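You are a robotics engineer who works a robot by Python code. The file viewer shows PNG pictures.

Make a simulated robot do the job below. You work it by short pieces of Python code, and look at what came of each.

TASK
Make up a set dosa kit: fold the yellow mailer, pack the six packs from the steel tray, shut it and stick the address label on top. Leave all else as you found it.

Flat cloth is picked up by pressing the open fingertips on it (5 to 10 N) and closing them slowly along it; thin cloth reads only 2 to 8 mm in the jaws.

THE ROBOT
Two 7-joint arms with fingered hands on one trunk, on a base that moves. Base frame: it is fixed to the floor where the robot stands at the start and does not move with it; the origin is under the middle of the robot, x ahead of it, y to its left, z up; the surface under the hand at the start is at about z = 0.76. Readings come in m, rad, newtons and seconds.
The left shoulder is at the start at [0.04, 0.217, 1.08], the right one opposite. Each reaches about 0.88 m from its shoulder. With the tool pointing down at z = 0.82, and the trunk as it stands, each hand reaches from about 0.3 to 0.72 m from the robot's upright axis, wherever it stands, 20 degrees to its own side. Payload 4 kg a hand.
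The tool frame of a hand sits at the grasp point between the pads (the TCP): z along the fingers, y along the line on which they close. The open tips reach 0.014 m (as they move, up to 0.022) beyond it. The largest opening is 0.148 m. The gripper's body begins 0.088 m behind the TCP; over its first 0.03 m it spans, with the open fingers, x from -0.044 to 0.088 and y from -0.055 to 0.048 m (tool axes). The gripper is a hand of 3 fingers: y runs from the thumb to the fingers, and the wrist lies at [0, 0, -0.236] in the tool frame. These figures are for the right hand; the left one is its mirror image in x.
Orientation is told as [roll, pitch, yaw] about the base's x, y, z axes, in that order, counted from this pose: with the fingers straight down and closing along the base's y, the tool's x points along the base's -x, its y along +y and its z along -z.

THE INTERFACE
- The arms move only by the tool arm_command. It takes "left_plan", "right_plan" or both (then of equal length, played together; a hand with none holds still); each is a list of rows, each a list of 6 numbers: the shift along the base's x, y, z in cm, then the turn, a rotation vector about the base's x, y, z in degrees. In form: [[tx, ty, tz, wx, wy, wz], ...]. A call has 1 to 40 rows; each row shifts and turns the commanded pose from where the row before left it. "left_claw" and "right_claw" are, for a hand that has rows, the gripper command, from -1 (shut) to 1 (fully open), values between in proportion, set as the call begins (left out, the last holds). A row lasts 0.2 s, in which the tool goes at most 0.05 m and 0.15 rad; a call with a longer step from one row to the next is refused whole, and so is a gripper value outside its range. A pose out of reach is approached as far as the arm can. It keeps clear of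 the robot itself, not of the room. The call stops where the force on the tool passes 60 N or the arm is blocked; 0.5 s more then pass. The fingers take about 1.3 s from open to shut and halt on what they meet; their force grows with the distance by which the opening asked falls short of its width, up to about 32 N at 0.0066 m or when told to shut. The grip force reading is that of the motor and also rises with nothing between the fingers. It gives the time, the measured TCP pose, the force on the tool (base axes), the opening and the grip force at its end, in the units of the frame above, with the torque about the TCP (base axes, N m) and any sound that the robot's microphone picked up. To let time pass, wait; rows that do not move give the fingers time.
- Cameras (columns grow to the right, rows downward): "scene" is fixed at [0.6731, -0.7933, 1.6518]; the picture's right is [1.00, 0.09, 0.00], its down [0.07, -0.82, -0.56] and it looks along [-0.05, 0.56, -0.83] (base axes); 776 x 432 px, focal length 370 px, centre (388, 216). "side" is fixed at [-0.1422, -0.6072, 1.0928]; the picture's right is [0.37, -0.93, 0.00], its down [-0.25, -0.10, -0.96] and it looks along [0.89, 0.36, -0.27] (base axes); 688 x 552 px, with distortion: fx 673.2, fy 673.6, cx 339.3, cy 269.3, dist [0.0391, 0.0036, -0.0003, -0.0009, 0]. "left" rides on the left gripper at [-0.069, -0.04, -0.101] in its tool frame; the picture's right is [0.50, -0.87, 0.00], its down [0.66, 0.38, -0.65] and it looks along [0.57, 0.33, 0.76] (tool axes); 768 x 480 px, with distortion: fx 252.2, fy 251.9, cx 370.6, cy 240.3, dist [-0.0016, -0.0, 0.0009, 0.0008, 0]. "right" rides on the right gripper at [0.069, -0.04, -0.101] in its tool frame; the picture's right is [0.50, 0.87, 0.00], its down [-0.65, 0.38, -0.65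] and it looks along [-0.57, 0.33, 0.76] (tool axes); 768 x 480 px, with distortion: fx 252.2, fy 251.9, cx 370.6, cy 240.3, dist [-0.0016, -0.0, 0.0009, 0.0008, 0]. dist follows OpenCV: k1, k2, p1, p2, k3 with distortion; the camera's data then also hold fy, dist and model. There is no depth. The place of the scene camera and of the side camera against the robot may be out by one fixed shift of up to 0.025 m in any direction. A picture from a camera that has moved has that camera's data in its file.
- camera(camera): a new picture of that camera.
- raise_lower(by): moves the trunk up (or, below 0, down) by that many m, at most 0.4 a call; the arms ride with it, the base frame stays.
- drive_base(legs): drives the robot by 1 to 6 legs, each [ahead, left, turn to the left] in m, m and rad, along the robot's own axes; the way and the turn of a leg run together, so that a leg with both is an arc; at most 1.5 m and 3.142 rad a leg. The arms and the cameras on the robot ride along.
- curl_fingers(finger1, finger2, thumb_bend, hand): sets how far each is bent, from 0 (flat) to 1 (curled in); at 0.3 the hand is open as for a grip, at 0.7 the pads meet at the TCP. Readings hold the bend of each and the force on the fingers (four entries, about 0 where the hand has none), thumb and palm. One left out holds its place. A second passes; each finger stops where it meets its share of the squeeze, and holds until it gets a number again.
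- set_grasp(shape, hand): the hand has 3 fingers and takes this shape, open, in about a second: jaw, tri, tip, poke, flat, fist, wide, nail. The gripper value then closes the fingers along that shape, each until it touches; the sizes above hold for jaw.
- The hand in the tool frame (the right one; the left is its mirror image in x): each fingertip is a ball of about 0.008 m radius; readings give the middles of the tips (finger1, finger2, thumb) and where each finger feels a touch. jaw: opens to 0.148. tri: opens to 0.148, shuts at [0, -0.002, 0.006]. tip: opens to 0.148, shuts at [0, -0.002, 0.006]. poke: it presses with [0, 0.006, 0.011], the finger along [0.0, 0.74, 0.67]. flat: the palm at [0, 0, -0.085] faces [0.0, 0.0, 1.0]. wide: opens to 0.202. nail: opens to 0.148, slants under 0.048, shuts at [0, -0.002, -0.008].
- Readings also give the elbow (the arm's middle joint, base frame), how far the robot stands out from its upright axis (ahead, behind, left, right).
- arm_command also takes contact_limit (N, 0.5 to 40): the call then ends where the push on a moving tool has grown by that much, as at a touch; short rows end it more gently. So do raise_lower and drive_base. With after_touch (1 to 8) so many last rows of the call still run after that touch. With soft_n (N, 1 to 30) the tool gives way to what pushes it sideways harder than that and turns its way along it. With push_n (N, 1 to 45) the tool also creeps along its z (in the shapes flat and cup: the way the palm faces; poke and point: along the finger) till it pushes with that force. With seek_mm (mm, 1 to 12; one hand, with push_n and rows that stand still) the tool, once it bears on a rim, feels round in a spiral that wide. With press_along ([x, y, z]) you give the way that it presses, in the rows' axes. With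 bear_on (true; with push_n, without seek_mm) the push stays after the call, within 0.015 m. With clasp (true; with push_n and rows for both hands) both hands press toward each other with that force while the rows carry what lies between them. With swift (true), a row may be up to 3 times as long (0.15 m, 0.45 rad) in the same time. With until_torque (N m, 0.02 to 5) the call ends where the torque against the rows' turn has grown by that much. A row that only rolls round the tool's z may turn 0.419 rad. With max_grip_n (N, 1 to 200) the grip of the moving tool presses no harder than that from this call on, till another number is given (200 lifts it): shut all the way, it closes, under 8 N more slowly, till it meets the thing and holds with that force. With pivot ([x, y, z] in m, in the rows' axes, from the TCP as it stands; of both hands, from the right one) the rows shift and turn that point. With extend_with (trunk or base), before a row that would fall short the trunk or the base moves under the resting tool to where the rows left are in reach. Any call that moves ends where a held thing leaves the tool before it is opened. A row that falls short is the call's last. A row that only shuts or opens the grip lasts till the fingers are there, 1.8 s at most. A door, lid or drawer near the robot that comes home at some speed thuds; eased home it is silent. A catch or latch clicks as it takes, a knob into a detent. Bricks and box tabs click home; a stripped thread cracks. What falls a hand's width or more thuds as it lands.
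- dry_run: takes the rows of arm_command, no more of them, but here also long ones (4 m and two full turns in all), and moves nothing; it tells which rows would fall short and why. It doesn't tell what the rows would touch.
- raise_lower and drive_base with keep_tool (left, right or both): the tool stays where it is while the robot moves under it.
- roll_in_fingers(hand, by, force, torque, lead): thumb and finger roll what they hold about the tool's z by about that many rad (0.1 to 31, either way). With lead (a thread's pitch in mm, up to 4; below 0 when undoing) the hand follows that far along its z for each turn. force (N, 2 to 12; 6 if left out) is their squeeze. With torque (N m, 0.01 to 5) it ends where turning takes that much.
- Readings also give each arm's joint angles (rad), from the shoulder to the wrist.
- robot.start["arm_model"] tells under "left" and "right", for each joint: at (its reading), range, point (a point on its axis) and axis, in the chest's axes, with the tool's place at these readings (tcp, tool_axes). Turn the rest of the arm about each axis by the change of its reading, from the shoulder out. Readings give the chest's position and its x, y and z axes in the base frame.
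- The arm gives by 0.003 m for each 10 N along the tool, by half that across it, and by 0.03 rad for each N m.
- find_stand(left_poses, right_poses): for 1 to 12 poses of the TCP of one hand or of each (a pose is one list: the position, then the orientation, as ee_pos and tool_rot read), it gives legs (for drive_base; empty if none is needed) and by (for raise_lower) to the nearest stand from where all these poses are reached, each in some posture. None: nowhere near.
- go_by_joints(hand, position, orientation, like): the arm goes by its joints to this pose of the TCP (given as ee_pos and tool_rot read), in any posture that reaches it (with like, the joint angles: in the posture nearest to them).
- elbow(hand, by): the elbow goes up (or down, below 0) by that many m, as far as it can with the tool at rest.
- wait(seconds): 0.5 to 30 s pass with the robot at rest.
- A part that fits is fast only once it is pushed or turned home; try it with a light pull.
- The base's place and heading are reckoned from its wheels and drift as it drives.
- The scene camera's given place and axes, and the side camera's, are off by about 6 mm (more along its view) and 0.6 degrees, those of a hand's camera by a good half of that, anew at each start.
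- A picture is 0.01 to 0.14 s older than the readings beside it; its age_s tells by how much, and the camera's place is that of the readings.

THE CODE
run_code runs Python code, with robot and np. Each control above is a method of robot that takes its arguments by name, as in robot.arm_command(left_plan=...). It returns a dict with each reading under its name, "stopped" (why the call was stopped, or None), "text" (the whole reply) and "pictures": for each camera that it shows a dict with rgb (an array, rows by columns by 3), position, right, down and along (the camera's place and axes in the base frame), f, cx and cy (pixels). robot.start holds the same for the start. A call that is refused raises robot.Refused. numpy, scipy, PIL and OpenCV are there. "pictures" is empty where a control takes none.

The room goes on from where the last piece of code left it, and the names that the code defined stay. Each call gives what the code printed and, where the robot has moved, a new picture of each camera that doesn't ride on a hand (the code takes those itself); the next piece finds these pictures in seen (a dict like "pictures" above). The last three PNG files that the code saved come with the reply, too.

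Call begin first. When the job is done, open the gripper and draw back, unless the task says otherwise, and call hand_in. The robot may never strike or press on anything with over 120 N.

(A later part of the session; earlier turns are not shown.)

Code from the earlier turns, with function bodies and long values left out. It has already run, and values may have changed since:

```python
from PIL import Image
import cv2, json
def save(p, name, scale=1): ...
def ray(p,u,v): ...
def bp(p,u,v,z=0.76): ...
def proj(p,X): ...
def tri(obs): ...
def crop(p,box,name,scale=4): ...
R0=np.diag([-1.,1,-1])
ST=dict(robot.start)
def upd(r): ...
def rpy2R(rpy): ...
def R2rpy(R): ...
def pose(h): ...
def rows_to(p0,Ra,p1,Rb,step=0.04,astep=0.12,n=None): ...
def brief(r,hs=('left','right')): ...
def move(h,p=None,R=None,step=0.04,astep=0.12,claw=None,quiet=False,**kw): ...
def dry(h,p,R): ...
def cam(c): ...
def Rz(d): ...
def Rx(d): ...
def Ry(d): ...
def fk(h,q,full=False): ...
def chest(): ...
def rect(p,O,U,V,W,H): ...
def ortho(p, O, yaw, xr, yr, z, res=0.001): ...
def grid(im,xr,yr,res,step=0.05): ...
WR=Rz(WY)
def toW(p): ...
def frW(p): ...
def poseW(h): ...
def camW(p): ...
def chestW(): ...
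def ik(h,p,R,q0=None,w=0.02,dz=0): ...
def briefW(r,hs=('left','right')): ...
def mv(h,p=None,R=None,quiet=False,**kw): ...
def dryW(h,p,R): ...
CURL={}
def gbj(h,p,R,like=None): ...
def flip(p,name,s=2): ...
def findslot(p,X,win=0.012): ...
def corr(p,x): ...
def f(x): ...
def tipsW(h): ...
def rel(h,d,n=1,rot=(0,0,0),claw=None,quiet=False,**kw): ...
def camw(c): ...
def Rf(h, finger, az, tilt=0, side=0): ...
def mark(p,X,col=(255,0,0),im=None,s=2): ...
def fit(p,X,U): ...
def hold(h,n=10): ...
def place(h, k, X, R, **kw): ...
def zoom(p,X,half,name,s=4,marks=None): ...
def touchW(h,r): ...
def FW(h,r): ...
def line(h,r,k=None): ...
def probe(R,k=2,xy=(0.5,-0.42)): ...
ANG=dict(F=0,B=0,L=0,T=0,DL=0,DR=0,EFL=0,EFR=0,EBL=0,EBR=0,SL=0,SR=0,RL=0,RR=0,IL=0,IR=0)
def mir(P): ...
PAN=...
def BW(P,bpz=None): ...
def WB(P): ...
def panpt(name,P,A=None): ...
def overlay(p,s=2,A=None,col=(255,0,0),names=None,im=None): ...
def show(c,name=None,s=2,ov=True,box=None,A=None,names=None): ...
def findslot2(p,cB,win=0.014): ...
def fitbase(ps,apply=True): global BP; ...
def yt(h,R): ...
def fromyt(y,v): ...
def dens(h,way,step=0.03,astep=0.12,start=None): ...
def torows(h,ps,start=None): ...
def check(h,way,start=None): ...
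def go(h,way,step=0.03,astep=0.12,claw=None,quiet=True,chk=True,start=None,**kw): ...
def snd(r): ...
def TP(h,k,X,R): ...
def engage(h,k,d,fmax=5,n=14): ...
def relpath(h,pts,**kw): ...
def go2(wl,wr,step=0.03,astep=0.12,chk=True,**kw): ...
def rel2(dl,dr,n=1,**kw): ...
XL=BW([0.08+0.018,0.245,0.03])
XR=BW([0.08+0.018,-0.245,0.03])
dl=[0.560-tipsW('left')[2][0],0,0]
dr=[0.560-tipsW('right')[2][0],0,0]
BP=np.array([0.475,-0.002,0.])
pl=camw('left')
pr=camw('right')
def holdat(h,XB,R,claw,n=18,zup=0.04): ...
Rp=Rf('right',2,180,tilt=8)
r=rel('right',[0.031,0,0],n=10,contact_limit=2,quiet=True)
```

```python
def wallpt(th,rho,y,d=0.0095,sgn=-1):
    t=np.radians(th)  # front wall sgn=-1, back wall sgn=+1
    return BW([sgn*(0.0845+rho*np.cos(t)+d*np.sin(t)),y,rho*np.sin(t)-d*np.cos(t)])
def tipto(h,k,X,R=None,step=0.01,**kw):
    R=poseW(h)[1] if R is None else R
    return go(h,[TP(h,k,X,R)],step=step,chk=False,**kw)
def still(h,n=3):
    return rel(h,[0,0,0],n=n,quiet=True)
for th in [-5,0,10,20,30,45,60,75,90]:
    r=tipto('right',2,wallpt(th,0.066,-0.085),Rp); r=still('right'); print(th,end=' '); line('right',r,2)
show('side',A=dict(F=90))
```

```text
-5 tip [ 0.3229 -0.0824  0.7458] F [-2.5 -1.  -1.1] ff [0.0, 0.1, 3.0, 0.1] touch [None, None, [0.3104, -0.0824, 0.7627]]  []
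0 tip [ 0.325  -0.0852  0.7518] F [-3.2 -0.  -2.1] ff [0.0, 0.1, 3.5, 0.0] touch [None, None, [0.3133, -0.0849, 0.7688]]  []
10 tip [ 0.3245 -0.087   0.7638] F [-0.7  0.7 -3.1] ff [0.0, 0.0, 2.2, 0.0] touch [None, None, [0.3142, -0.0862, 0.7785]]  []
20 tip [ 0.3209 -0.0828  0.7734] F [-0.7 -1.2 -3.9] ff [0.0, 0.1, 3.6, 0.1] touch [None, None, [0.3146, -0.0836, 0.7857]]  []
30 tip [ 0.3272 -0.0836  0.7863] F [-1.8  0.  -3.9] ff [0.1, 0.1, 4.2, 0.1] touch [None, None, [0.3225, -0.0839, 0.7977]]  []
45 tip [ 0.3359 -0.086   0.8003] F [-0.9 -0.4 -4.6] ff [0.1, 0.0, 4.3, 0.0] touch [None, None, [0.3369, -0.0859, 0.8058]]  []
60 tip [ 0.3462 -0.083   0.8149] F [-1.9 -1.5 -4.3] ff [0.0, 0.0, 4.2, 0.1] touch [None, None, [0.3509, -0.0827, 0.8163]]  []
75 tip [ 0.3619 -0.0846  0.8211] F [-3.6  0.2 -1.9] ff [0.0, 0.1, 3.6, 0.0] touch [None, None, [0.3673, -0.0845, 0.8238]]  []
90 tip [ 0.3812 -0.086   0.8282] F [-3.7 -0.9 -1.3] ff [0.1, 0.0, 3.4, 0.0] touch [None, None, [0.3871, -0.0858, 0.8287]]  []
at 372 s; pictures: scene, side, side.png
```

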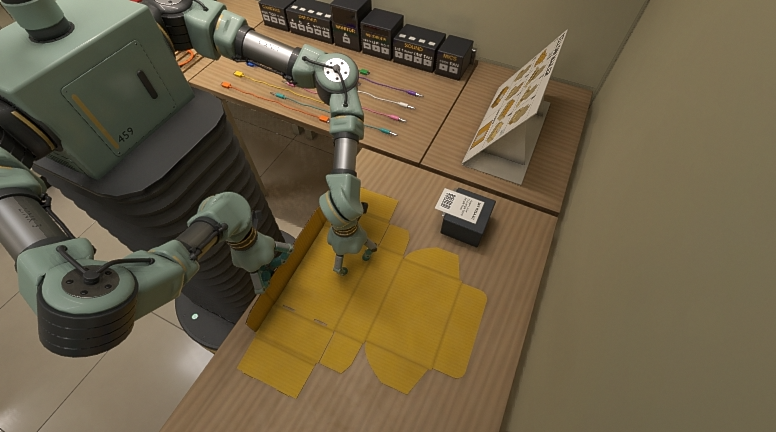

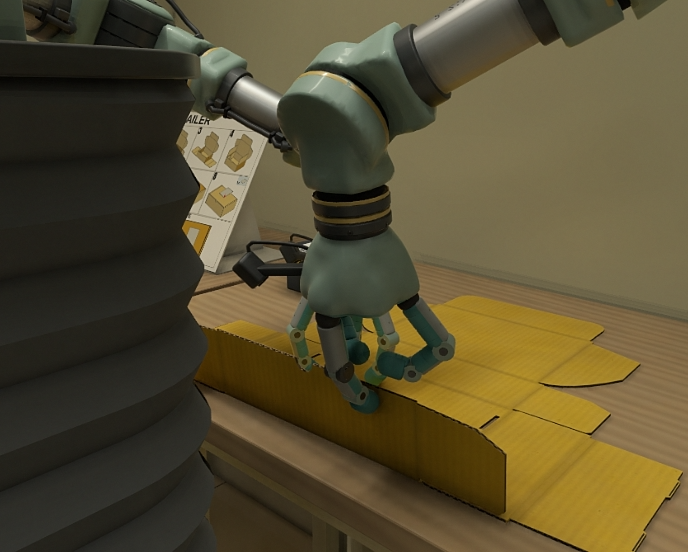

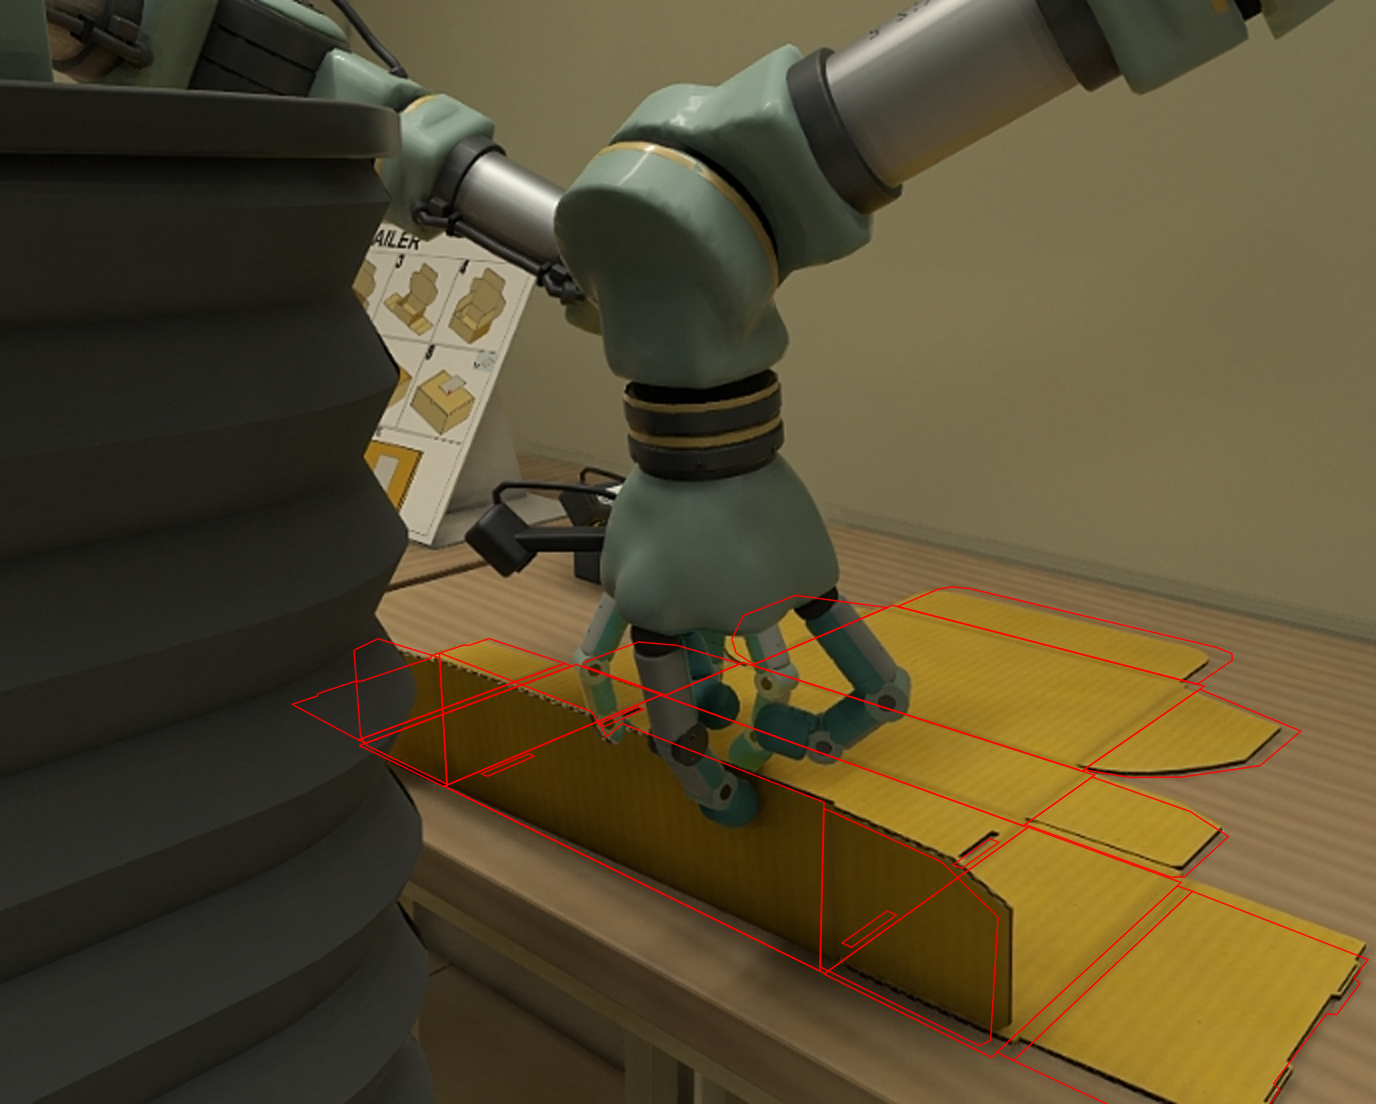

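```python
for th in [82,74,66,58,45]:
    r=tipto('right',2,wallpt(th,0.066,-0.085),Rp); r=still('right'); print(th,end=' '); line('right',r,2)
pl=camw('left'); fitbase([pl]);
show('side',A=dict(F=65)); show(pl,A=dict(F=65))
```

```text
82 tip [ 0.3696 -0.0848  0.8237] F [-1.8 -0.7 -0.6] ff [0.0, 0.1, 2.4, 0.0] touch [None, None, [0.3736, -0.085, 0.826]]  []
74 tip [ 0.3609 -0.0843  0.824 ] F [-1.  -0.3 -1.1] ff [0.0, 0.0, 1.1, 0.0] touch [None, None, [0.3661, -0.0849, 0.8259]]  []
66 tip [ 0.3527 -0.0832  0.8169] F [-0.3 -0.1 -0.3] ff [0.0, 0.1, 0.6, 0.0] touch [None, None, [0.358, -0.0829, 0.8188]]  []
58 tip [ 0.3462 -0.0853  0.8125] F [ 0.  -0.   0.2] ff [0.0, 0.1, 0.1, 0.0] touch None  []
45 tip [ 0.3341 -0.0829  0.8004] F [ 0.4 -0.  -0.2] ff [0.0, 0.1, 0.0, 0.0] touch None  []
base [ 0.4767 -0.0019  1.9226] slots [0, 1, 3] res mm 1.1
at 382 s; pictures: scene, side, side.png, left.png
```

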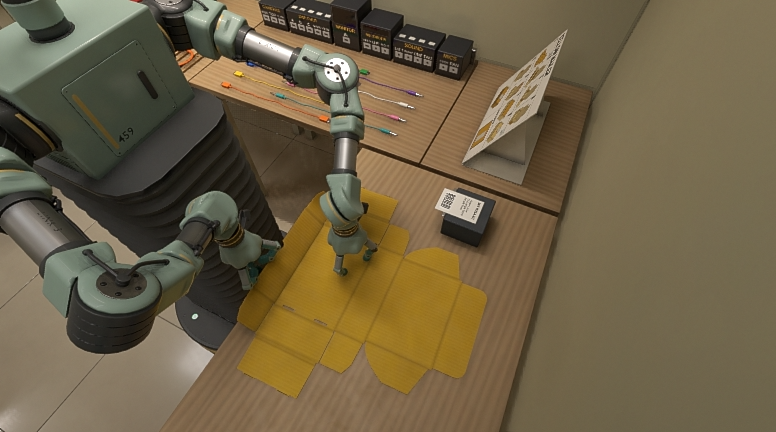

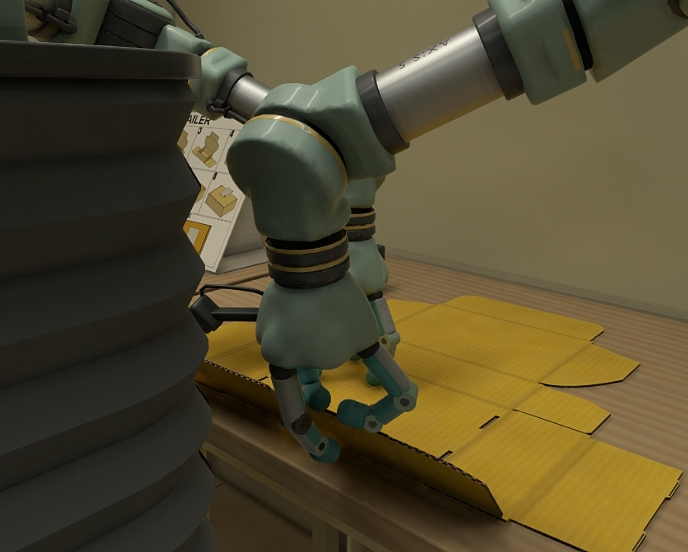

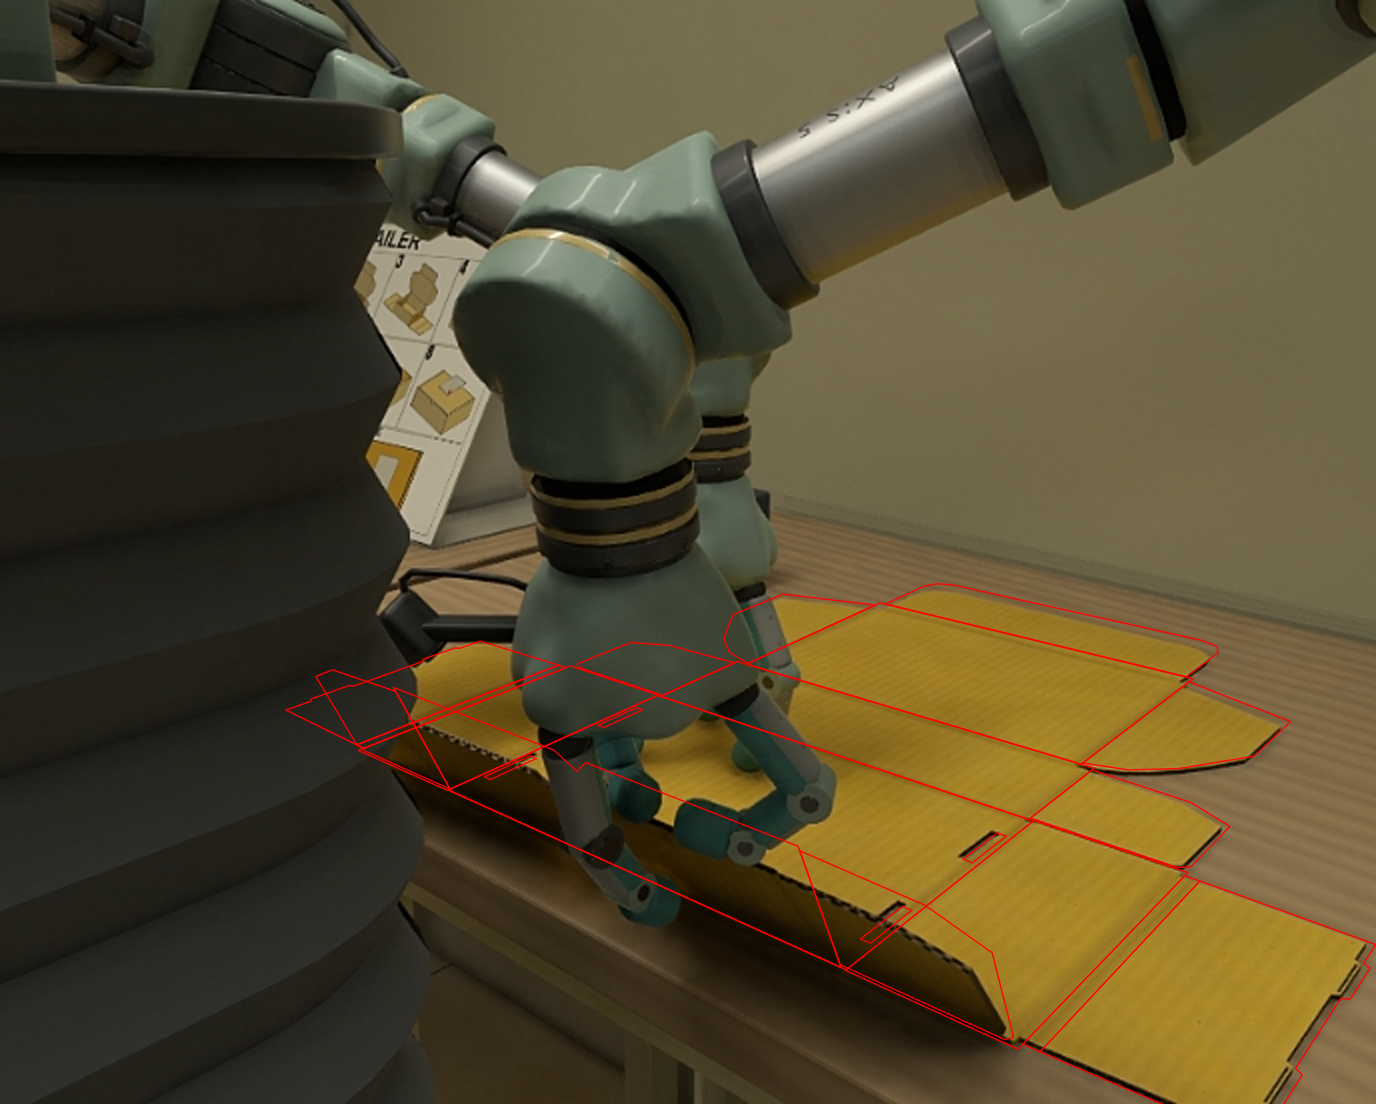

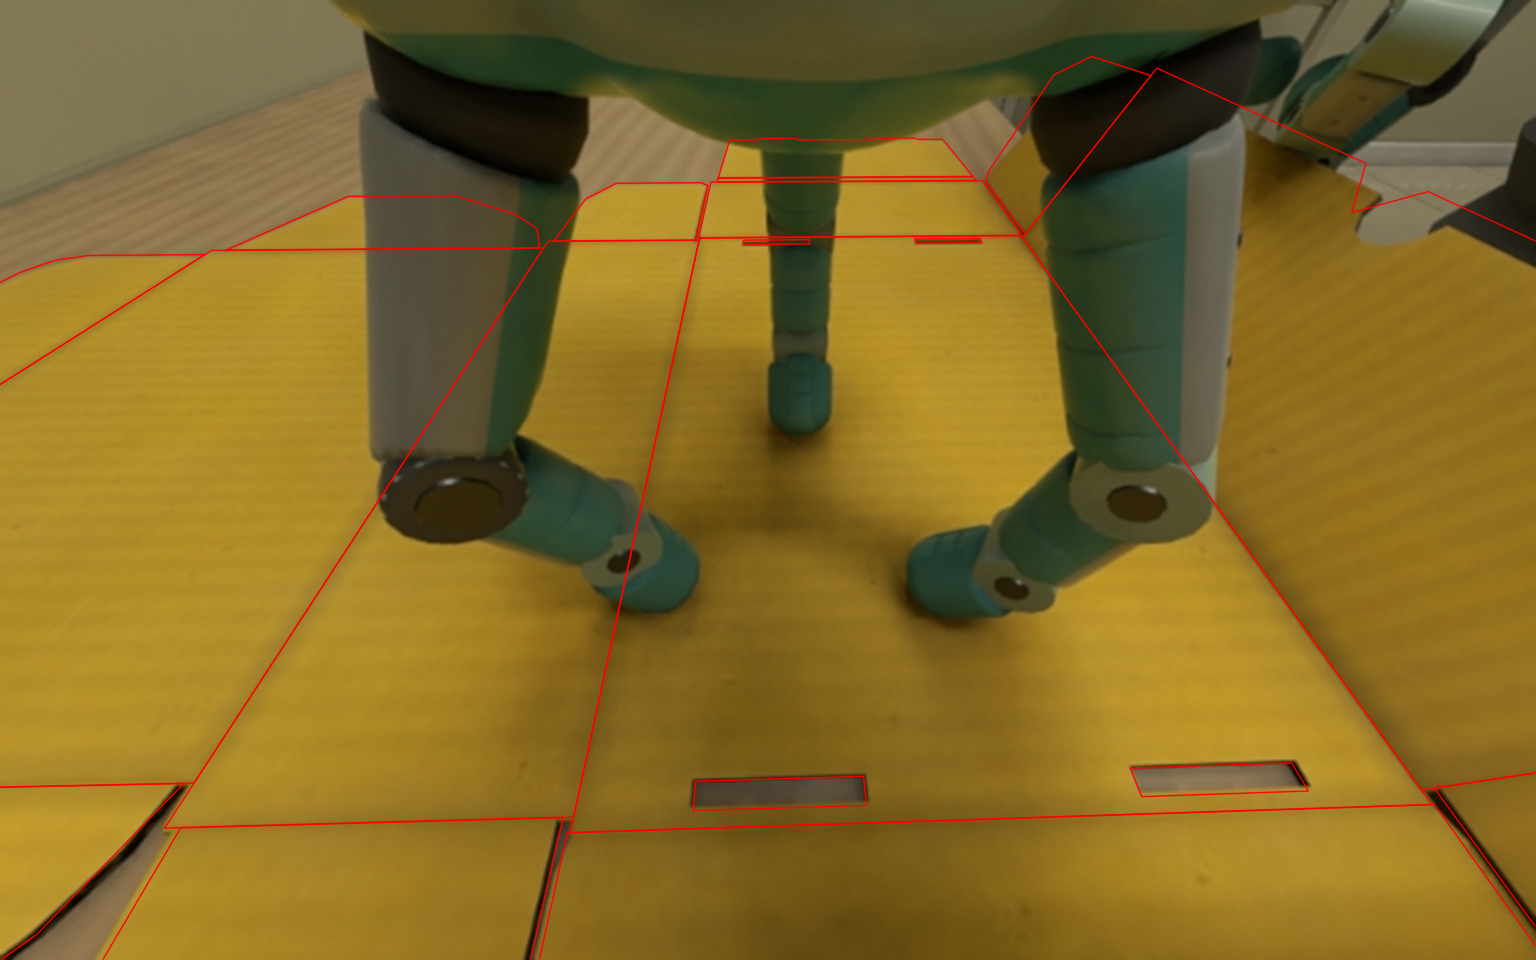

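```python
ANG['F']=52
FAZ={'right':[30,150,270],'left':[150,30,270]}   # azimuth of each finger in the tool frame
def phi_of(r,z):
    tab=np.array([[0.112,-0.013,-35],[0.1,-0.004,-28],[0.082,0.006,-15],[0.063,0.006,5],[0.045,0.006,25],[0.027,0.006,38],[0.008,0.006,48],[-0.003,0.005,48],[0.031,-0.008,80],[0.016,-0.008,80],[0.018,-0.031,100],[-0.013,-0.016,85],[-0.02,-0.045,125],[0.016,0.014,10]])
    w=1/(((tab[:,0]-r)**2+(tab[:,1]-z)**2)+1e-7)**2; return (w*tab[:,2]).sum()/w.sum()
def finger_chain(h,k,tip):
    a=np.radians(FAZ[h][k]); e=np.array([np.cos(a),np.sin(a),0]); r=np.array(tip)@e; z=tip[2]
    ph=np.radians(phi_of(r,z)); D=np.array([r+0.018*np.sin(ph),z-0.018*np.cos(ph)]); Bq=np.array([0.033,-0.087])
    d=D-Bq; L=min(np.linalg.norm(d),0.0909); al=np.arccos(np.clip((0.056**2+L**2-0.035**2)/(2*0.056*L),-1,1)); b=np.arctan2(d[0],d[1])+al
    M=Bq+0.056*np.array([np.sin(b),np.cos(b)])
    return [e*q[0]+np.array([0,0,q[1]]) for q in(Bq,M,D,np.array([r,z]))]
def tips_for(h,bends):
    bs=sorted(CURL); rr=[np.array(CURL[b])@[np.cos(np.pi/6),0.5,0] for b in bs]; zz=[CURL[b][2] for b in bs]
    return [np.array([np.cos(np.radians(a))*np.interp(b,bs,rr),np.sin(np.radians(a))*np.interp(b,bs,rr),np.interp(b,bs,zz)]) for a,b in zip(FAZ[h],bends)]
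def hand_spheres(h,tips=None):
    tips=ST[h+'_fingertips'] if tips is None else tips; S=[]
    for k in range(3):
        c=finger_chain(h,k,tips[k])
        for j,nm in enumerate(('prox','mid','dist')):
            for t in np.linspace(0,1,6 if j==0 else 4)[:-1]: S.append((c[j]*(1-t)+c[j+1]*t,0.0095 if j<2 else 0.0085,'f%d%s'%(k,nm)))
        S.append((c[3],0.008,'f%dtip'%k))
    for a in range(0,360,30): S.append((np.array([0.032*np.cos(np.radians(a)),0.032*np.sin(np.radians(a)),-0.1]),0.015,'palm'))
    S+=[(np.array([0,0,z]),r,n) for z,r,n in[(-0.122,0.037,'palm'),(-0.155,0.034,'ring'),(-0.2,0.045,'wrist'),(-0.24,0.058,'wrist')]]
    sx=1 if h=='right' else -1
    S+=[(np.array([sx*0.076,-0.044,-0.11]),0.02,'cam'),(np.array([sx*0.05,-0.029,-0.11]),0.012,'cam')]
    return S
def world_spheres(h,p,R,tips=None,q=None):
    S=hand_spheres(h,tips); C=np.array([s[0] for s in S])@R.T+p; rad=[s[1] for s in S]; nm=[s[2] for s in S]
    if q is not None:
        c,Cc=chestW(); pts=fk(h,q,True)[2]@Cc.T+c; w=p+R@[0,0,-0.236]
        for t in np.linspace(0.15,1,7): C=np.vstack([C,w*(1-t)+pts[3]*t]); rad.append(0.048 if t<0.6 else 0.06); nm.append('forearm')
    return C,np.array(rad),nm
def polydist(C,P):
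    n=np.zeros(3)
    for a,b in zip(P,np.roll(P,-1,0)): n+=np.cross(a,b)
    n/=np.linalg.norm(n); e1=(P[1]-P[0]);e1/=np.linalg.norm(e1);e2=np.cross(n,e1)
    Q=np.c_[(P-P[0])@e1,(P-P[0])@e2].astype(np.float32)*1000; c=np.c_[(C-P[0])@e1,(C-P[0])@e2]*1000; hgt=(C-P[0])@n
    d=np.array([max(0,-cv2.pointPolygonTest(Q,(float(x),float(y)),True)) for x,y in c])/1000
    return np.hypot(d,hgt)
BASEP=np.array([(-0.0845,0.1275,0),(0.0845,0.1275,0),(0.0845,-0.1275,0),(-0.0845,-0.1275,0)])
def polys(A=None,T=None):
    d={n:panpt(n,PAN[n][3],A) for n in PAN}; d['base']=BASEP
    return {n:BW(P if T is None else T(P)) for n,P in d.items()}
def clear(h,p,R,PP,tips=None,q=None,other=None,lim=0.008,skip=()):
    C,rad,nm=world_spheres(h,p,R,tips,q); out={}
    def add(key,d):
        for i in np.nonzero(d<lim)[0]:
            k=(nm[i],key)
            if nm[i] not in skip and k not in skip: out[k]=min(out.get(k,9),d[i])
    for n,P in PP.items(): add(n,polydist(C,P)-rad-0.001)
    add('table',np.where(C[:,0]>0.346-rad,C[:,2]-0.76-rad,1))
    lo=np.array([0.655,0.24,0.76]);hi=np.array([0.815,0.36,0.835]); add('block',np.linalg.norm(np.maximum(0,np.maximum(lo-C,C-hi)),axis=1)-rad)
    if other is not None: add('other',(np.linalg.norm(C[:,None]-other[0][None],axis=2)-rad[:,None]-other[1][None]).min(1)-0.005)
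    return ', '.join('%s/%s %d'%(a,b,round(d*1000)) for (a,b),d in sorted(out.items(),key=lambda x:x[1])[:7])
def curS(h): return world_spheres(h,*poseW(h),q=ST[h+'_joint angles'])
def rotB(al):
    c=np.array([0.0845,0,0]); return lambda P:(P-c)@Ry(al).T+c
RL=Rf('left',0,0+BP[2],tilt=-7); tl=tips_for('left',[0.3]*3)
pL=BW([0.142,0.04,0.007])-RL@((tl[1]+tl[2])/2)
print(pL,yt('left',RL)[0],chestW()[0])
for dz in(0,-0.05,-0.1): print(dz,ik('left',pL,RL,dz=dz))
qL=ik('left',pL,RL,dz=-0.08)[0]
for al in(0,30,50,60,70):
    A=dict(F=63,B=al); PP=polys(A,rotB(al))
    X=BW(rotB(al)(WB(wallpt(63,0.058,-0.07))))
    p,R=TP('right',2,X,Rp); q,e1,e2=ik('right',p,R)
    print(al,'L:',clear('left',pL,RL,PP,tl,qL,skip=('f1tip','f2tip'),lim=0.02),'\n   R:',round(e1,4),clear('right',p,R,PP,q=q,other=world_spheres('left',pL,RL,tl,qL)))
Image.fromarray(mark(camw('side'),np.vstack([curS('left')[0],curS('right')[0]]))).save('d.png')
```

```text
[0.6571 0.0442 0.778 ] -28.077440936742377 [ 0.0042 -0.0025  1.2237]
0 (array([ 1.2451, -0.1909, -1.8589,  0.1911, -1.829 ,  1.2819, -1.9971]), np.float64(0.0008129397962971307), np.float64(0.017104822141112343))
-0.05 (array([ 1.3833, -0.0543, -1.9164,  0.5486, -1.839 ,  1.3467, -1.8106]), np.float64(2.1746615977797405e-06), np.float64(5.7752633832118734e-05))
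-0.1 (array([ 1.4932,  0.0024, -1.9371,  0.7071, -1.8226,  1.4022, -1.7506]), np.float64(1.4066883415699202e-06), np.float64(4.2333761456371856e-05))
0 L: f1dist/B 3, f2dist/B 3, f1dist/table 5, f2dist/table 5, f1dist/EBL 11, f0tip/L 13, f2dist/L 14 
   R: 0.0 f2tip/F 0, f2dist/F 3, f1dist/F 8
30 L: f1dist/B 3, f2dist/B 3, f1dist/table 5, f2dist/table 5, f1dist/EBL 11, f0tip/L 13, f2dist/L 14 
   R: 0.0 f2tip/F 0, f2dist/F 5
50 L: f1dist/B 3, f2dist/B 3, f1dist/table 5, f2dist/table 5, f1dist/EBL 11, f0tip/L 13, f2dist/L 14 
   R: 0.0 f2tip/F 0, f2dist/F 6
60 L: f1dist/B 3, f2dist/B 3, f1dist/table 5, f2dist/table 5, f1dist/EBL 11, f0tip/L 13, f2dist/L 14 
   R: 0.0 f2tip/F 0, f2dist/F 6
70 L: f1dist/B 3, f2dist/B 3, f1dist/table 5, f2dist/table 5, f1dist/EBL 11, f0tip/L 13, f2dist/L 14 
   R: 0.0 f2tip/F 0, f2dist/F 6
at 382 s; pictures: d.png
```

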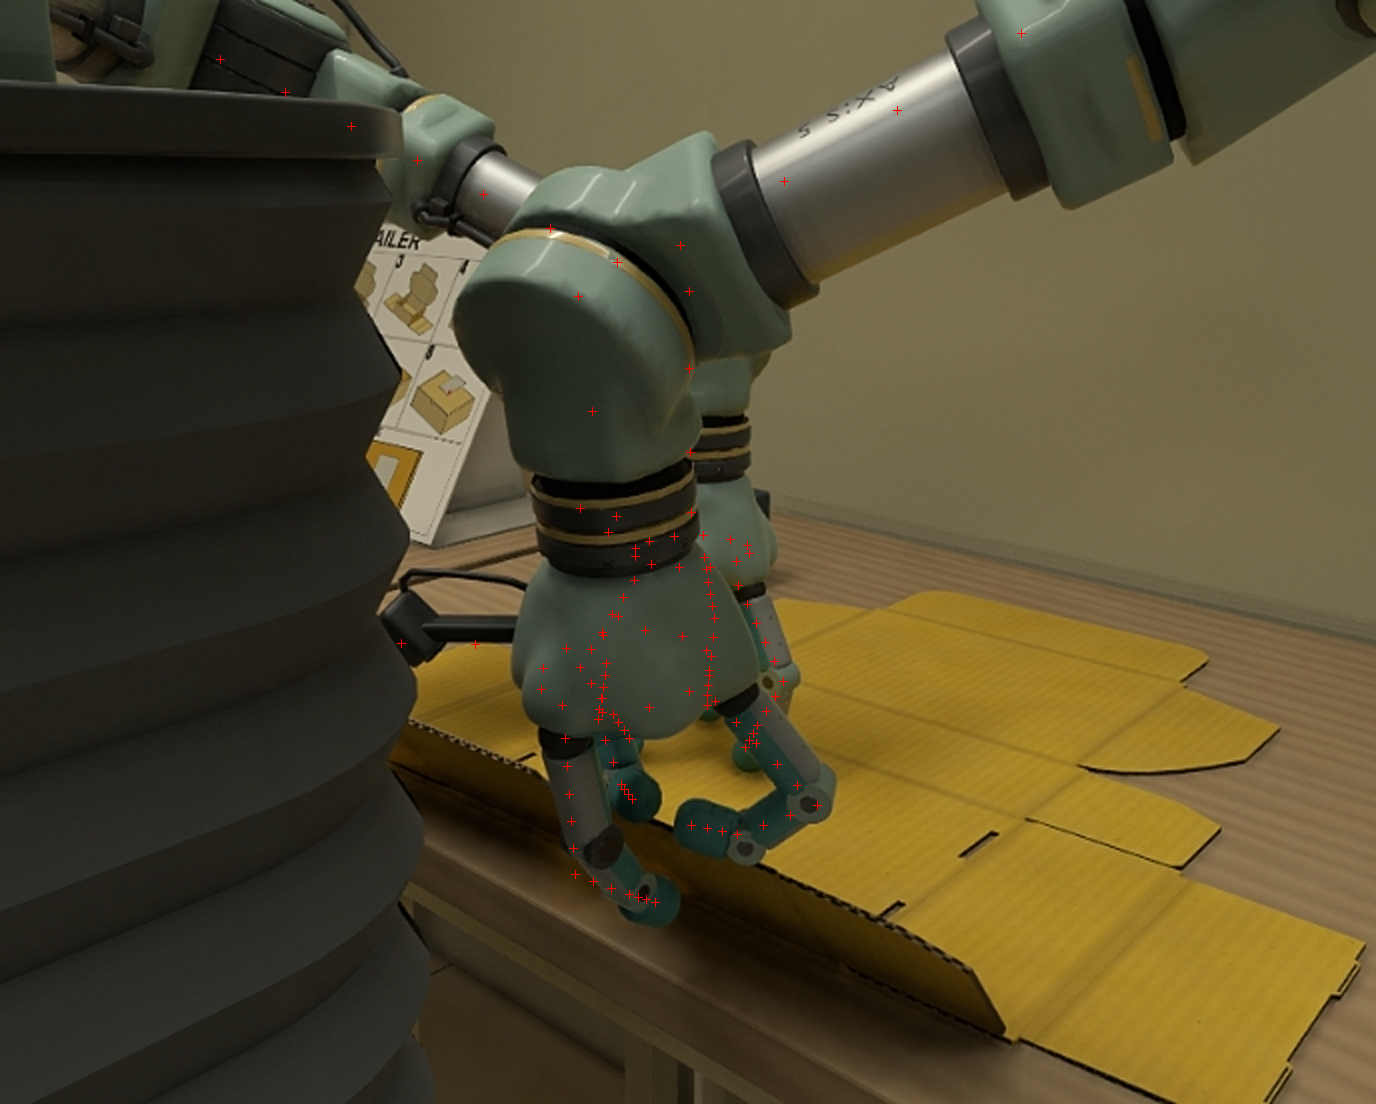

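```python
def finger_chain(h,k,tip):
    a=np.radians(FAZ[h][k]); e=np.array([np.cos(a),np.sin(a),0]); r=np.array(tip)@e; z=tip[2]
    ph=np.radians(phi_of(r,z)); D=np.array([r+0.016*np.sin(ph),z-0.016*np.cos(ph)]); Bq=np.array([0.033,-0.085])
    d=D-Bq; L=min(np.linalg.norm(d),0.0859); al=np.arccos(np.clip((0.054**2+L**2-0.032**2)/(2*0.054*L),-1,1)); b=np.arctan2(d[0],d[1])+al
    M=Bq+0.054*np.array([np.sin(b),np.cos(b)])
    return [e*q[0]+np.array([0,0,q[1]]) for q in(Bq,M,D,np.array([r,z]))]
rel('left',[0,0,0.05],n=3,quiet=True)
r=upd(robot.raise_lower(by=-0.09,keep_tool='both')); briefW(r)
pL=BW([0.142,0.03,0.007])-RL@((tl[1]+tl[2])/2)
go('left',[([0.55,0.08,0.85],RL),(pL+[0,0,0.04],RL)],claw=1)
go('left',[(pL+[0,0,0.008],RL)])
rel('left',[0,0,-0.016],n=8,contact_limit=3,quiet=True)
r=rel('left',[0,0,0],n=6,push_n=25,bear_on=True,press_along=[0,0,-1],quiet=True); line('left',r)
print(WB(tipsW('left')))
for al in(70,80):
    A=dict(F=63,B=al); PP=polys(A,rotB(al))
    X=BW(rotB(al)(WB(wallpt(63,0.058,-0.07))))
    p,R=TP('right',2,X,Rp); q,e1,e2=ik('right',p,R)
    print(al,'L:',clear('left',*poseW('left'),PP,q=ST['left_joint angles'],skip=('f1tip','f2tip','f1dist','f2dist'),lim=0.03),'\n   R:',round(e1,4),clear('right',p,R,PP,q=q,other=curS('left'),lim=0.02))
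```

```text
t=385.6 stopped=None
  left W [0.5117 0.0602 0.8217] rpy [  0.2   0.3 120.2] F [-0.6 -0.1  0.1] w 0.0607 g 0.1 ff [0.0, 0.0, 0.0, 0.0, 0.1, 0.0]
  right W [ 0.3331 -0.0823  0.8059] rpy [  8.    0.2 -90. ] F [ 1.2  0.5 -0.1] w 0.0000 g 0.0 ff [0.1, 0.0, 0.0, 0.1, 0.1, 0.0]
tip [[0.7406, 0.0377, 0.7815], [0.6149, 0.1041, 0.7683], [0.6196, -0.0382, 0.7681]] F [ 2.6 -0.4 17.7] ff [0.1, 13.4, 11.4, 0.0] touch [None, [0.6098, 0.1083, 0.7622], [0.6152, -0.0418, 0.7623]]  []
[[ 0.2651  0.0307  0.0205]
 [ 0.1416  0.1013  0.0073]
 [ 0.1416 -0.041   0.0071]]
70 L: f0tip/L 12, f0tip/table 14, forearm/F 15, f0dist/L 16, f0dist/table 18, f2mid/B 23, f1mid/B 23 
   R: 0.0 f2tip/F 0, f2dist/F 5, f0mid/other 12, f0prox/other 19
80 L: wrist/F -1, forearm/F 4, f0tip/L 12, f0tip/table 14, f0dist/L 16, f0dist/table 18, f2mid/B 23 
   R: 0.0 f0mid/other -15, f0prox/other -8, f2tip/F 0, f2dist/F 5, f0dist/other 15, cam/other 18
at 397 s; pictures: scene, side
```

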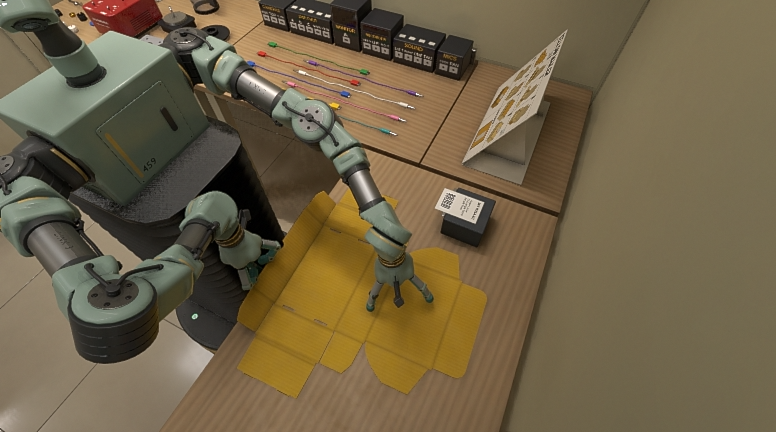

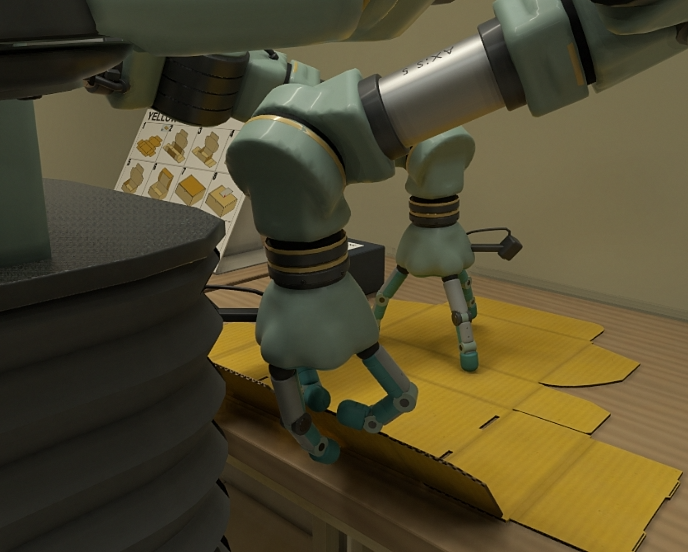

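```python
def pathtip(h,k,Xs,R=None,step=0.012,chk=True,**kw):
    R=poseW(h)[1] if R is None else R
    Rs=R if isinstance(R,list) else [R]*len(Xs)
    return go(h,[TP(h,k,X,R_) for X,R_ in zip(Xs,Rs)],step=step,chk=chk,**kw)
Xa=lambda al,th=63: BW(rotB(al)(WB(wallpt(th,0.060,-0.095))))
print(check('right',[TP('right',2,Xa(a),Rp) for a in range(0,71,10)]))
r=pathtip('right',2,[Xa(0,50),Xa(0)],Rp); line('right',r,2)
for a in (10,20,35):
    r=pathtip('right',2,[Xa(a-5),Xa(a)],Rp); r=still('right'); print(a,end=' '); line('right',r,2)
```

```text
every row is in reach
tip [ 0.3579 -0.1022  0.8093] F [-1.7  0.3  0.3] ff [0.0, 0.1, 1.4, 0.1] touch [None, None, [0.3642, -0.1023, 0.8112]]  []
10 tip [ 0.3724 -0.0998  0.8469] F [-1.5 -0.2 -0.7] ff [0.0, 0.0, 1.5, 0.0] touch [None, None, [0.3795, -0.0992, 0.8492]]  []
20 tip [ 0.3892 -0.1004  0.877 ] F [-1.8 -0.6 -0.6] ff [0.1, 0.0, 1.8, 0.0] touch [None, None, [0.396, -0.1002, 0.8776]]  []
35 tip [ 0.425  -0.0999  0.9189] F [-1.8  0.  -0.8] ff [0.1, 0.0, 1.6, 0.0] touch [None, None, [0.4312, -0.0994, 0.9177]]  []
at 405 s; pictures: scene, side
```

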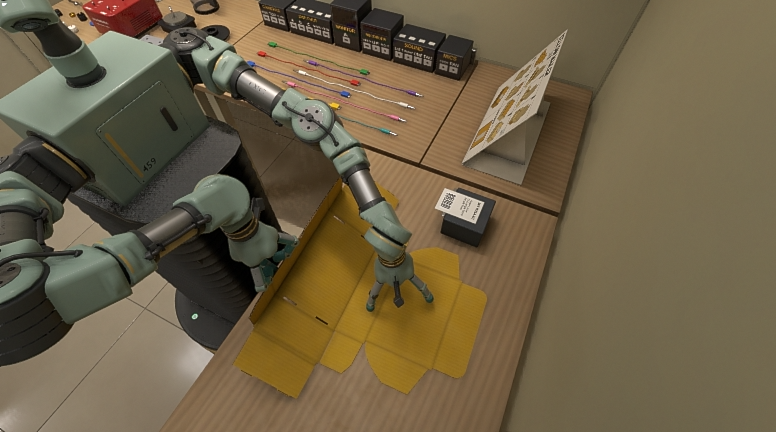

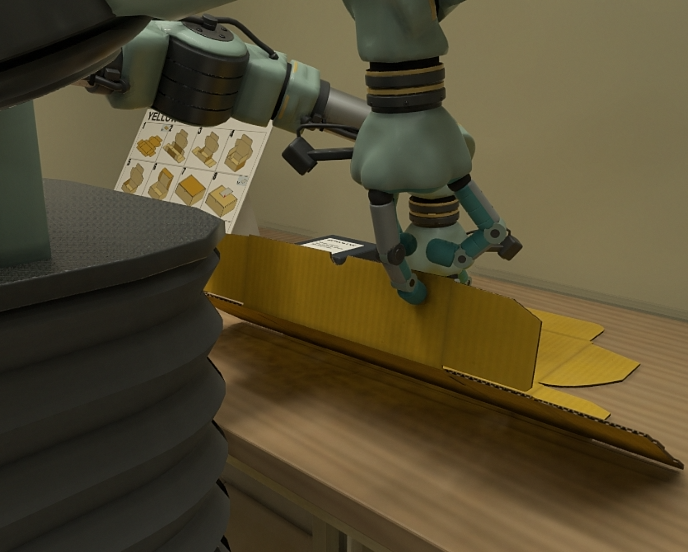

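```python
for a in (45,55,62,68):
    r=pathtip('right',2,[Xa(a-4),Xa(a)],Rp); r=still('right'); print(a,end=' '); line('right',r,2); print('    left',FW('left',r).round(1))
    if np.linalg.norm(FW('right',r))>4: break
```

```text
45 tip [ 0.454  -0.0969  0.9393] F [-1.5 -0.5  0. ] ff [0.0, 0.0, 1.9, 0.0] touch [None, None, [0.4605, -0.0971, 0.9365]]  []
    left [ 4.4 -0.1 24.2]
55 tip [ 0.4884 -0.0946  0.9571] F [-1.7 -0.4  0.1] ff [0.1, 0.1, 1.4, 0.0] touch [None, None, [0.4938, -0.0933, 0.9531]]  []
    left [ 4.2 -0.2 24.6]
62 tip [ 0.5132 -0.0963  0.965 ] F [-1.7 -0.   1.3] ff [0.1, 0.0, 2.1, 0.0] touch [None, None, [0.5164, -0.0924, 0.956]]  []
    left [ 4.5  0.  24. ]
68 tip [ 0.532  -0.0968  0.9684] F [-1.3 -0.1  1.2] ff [0.1, 0.1, 1.4, 0.0] touch [None, None, [0.5345, -0.0913, 0.9604]]  []
    left [ 3.8  0.2 24.3]
at 415 s; pictures: scene, side
```

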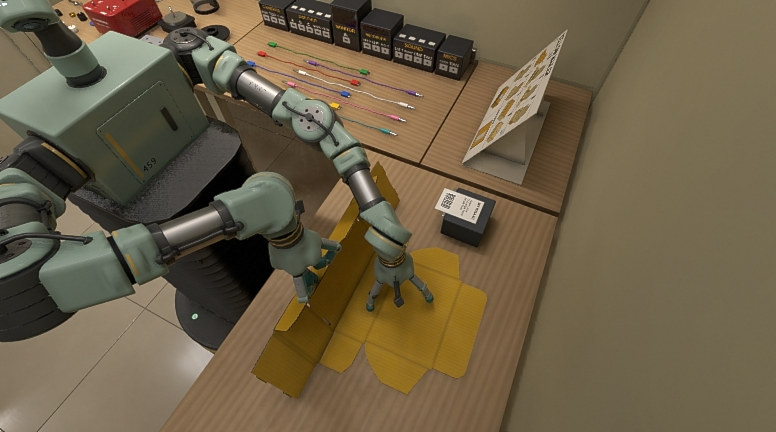

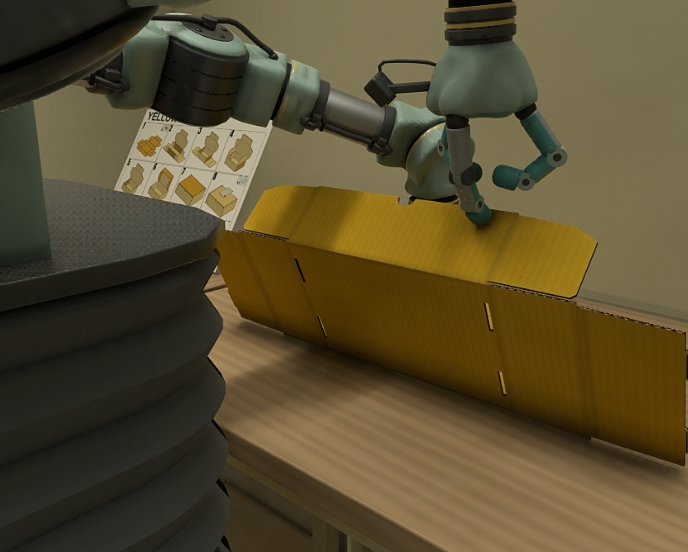

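```python
for a in (72,76):
    r=pathtip('right',2,[Xa(a)],Rp); r=still('right'); print(a,end=' '); line('right',r,2); print('    left',FW('left',r).round(1))
    if np.linalg.norm(FW('right',r))>3: break
r=pathtip('right',2,[Xa(a) for a in (70,62,54,46,38,30,22)],Rp); line('right',r,2)
def overlayT(p,T,A,s=2,col=(255,0,0),im=None):
    if im is None: im=cv2.resize(p['rgb'],None,fx=s,fy=s,interpolation=cv2.INTER_CUBIC)
    for P in polys(A,T).values():
        uv=(proj(p,P)+.5)*s-.5
        for a,b in zip(uv,np.roll(uv,1,0)):
            if np.abs(np.r_[a,b]).max()<8000: cv2.line(im,tuple(int(round(x*8)) for x in a),tuple(int(round(x*8)) for x in b),col,1,cv2.LINE_AA,3)
    return im
Image.fromarray(overlayT(camw('side'),rotB(35),dict(B=35))).save('d.png')
```

```text
72 tip [ 0.5461 -0.0919  0.9722] F [-1.5 -0.5  1.5] ff [0.0, 0.0, 2.0, 0.0] touch [None, None, [0.5488, -0.0863, 0.964]]  []
    left [ 4.   0.2 24.3]
76 tip [ 0.5641 -0.0953  0.9706] F [-0.6  0.8  2. ] ff [0.0, 0.1, 1.8, 0.0] touch [None, None, [0.566, -0.09, 0.9614]]  []
    left [ 4.2  0.  23.9]
tip [ 0.3934 -0.0987  0.8833] F [ 0.5  0.3 -0.2] ff [0.1, 0.5, 0.0, 0.0] touch [None, [0.3994, -0.1228, 0.913], None]  []
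at 423 s; pictures: scene, side, d.png
```

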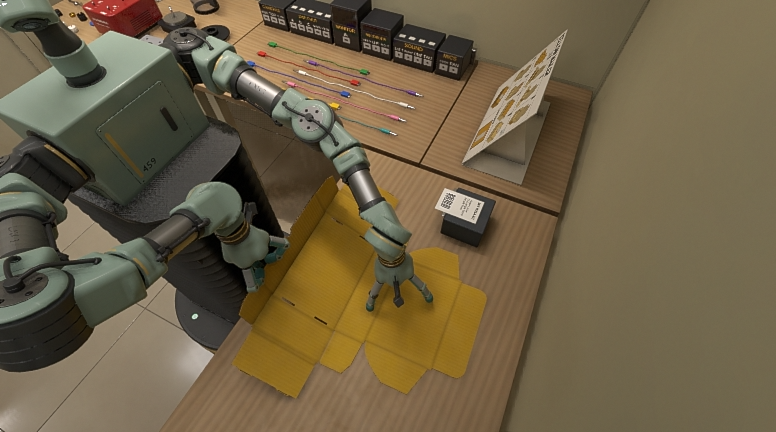

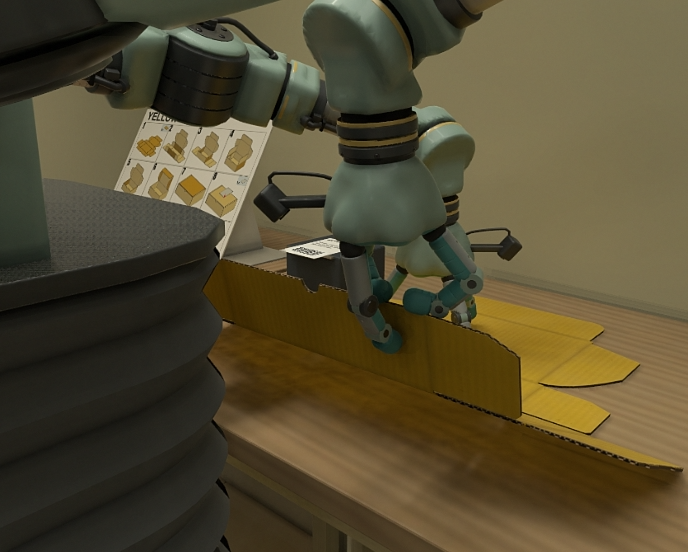

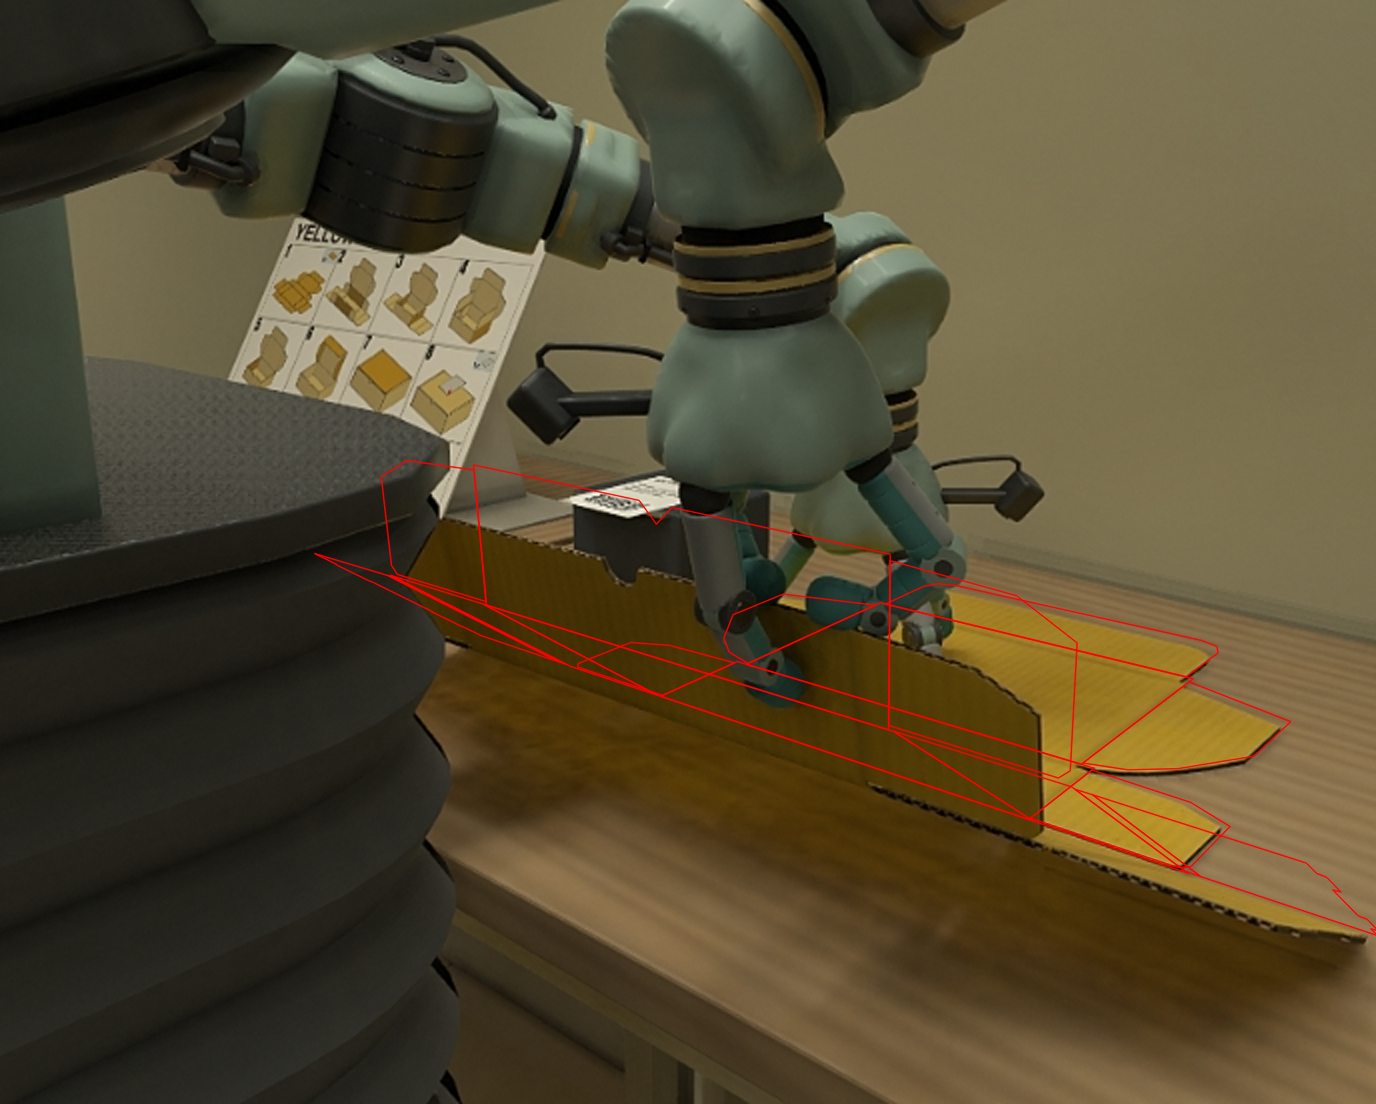

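```python
rel('right',[-0.01,0,0.05],n=4,quiet=True)
go('right',[([0.40,-0.22,1.02],None)])
Image.fromarray(overlayT(camw('side'),rotB(32),dict(B=32))).save('d.png')
rel('left',[0,0,0.01],n=4,quiet=True)
rel('left',[0,0,0.15],n=15,quiet=True)
Image.fromarray(overlayT(camw('side'),rotB(0),dict(B=32))).save('d2.png')
```

```text
at 431 s; pictures: scene, side, d.png, d2.png
```

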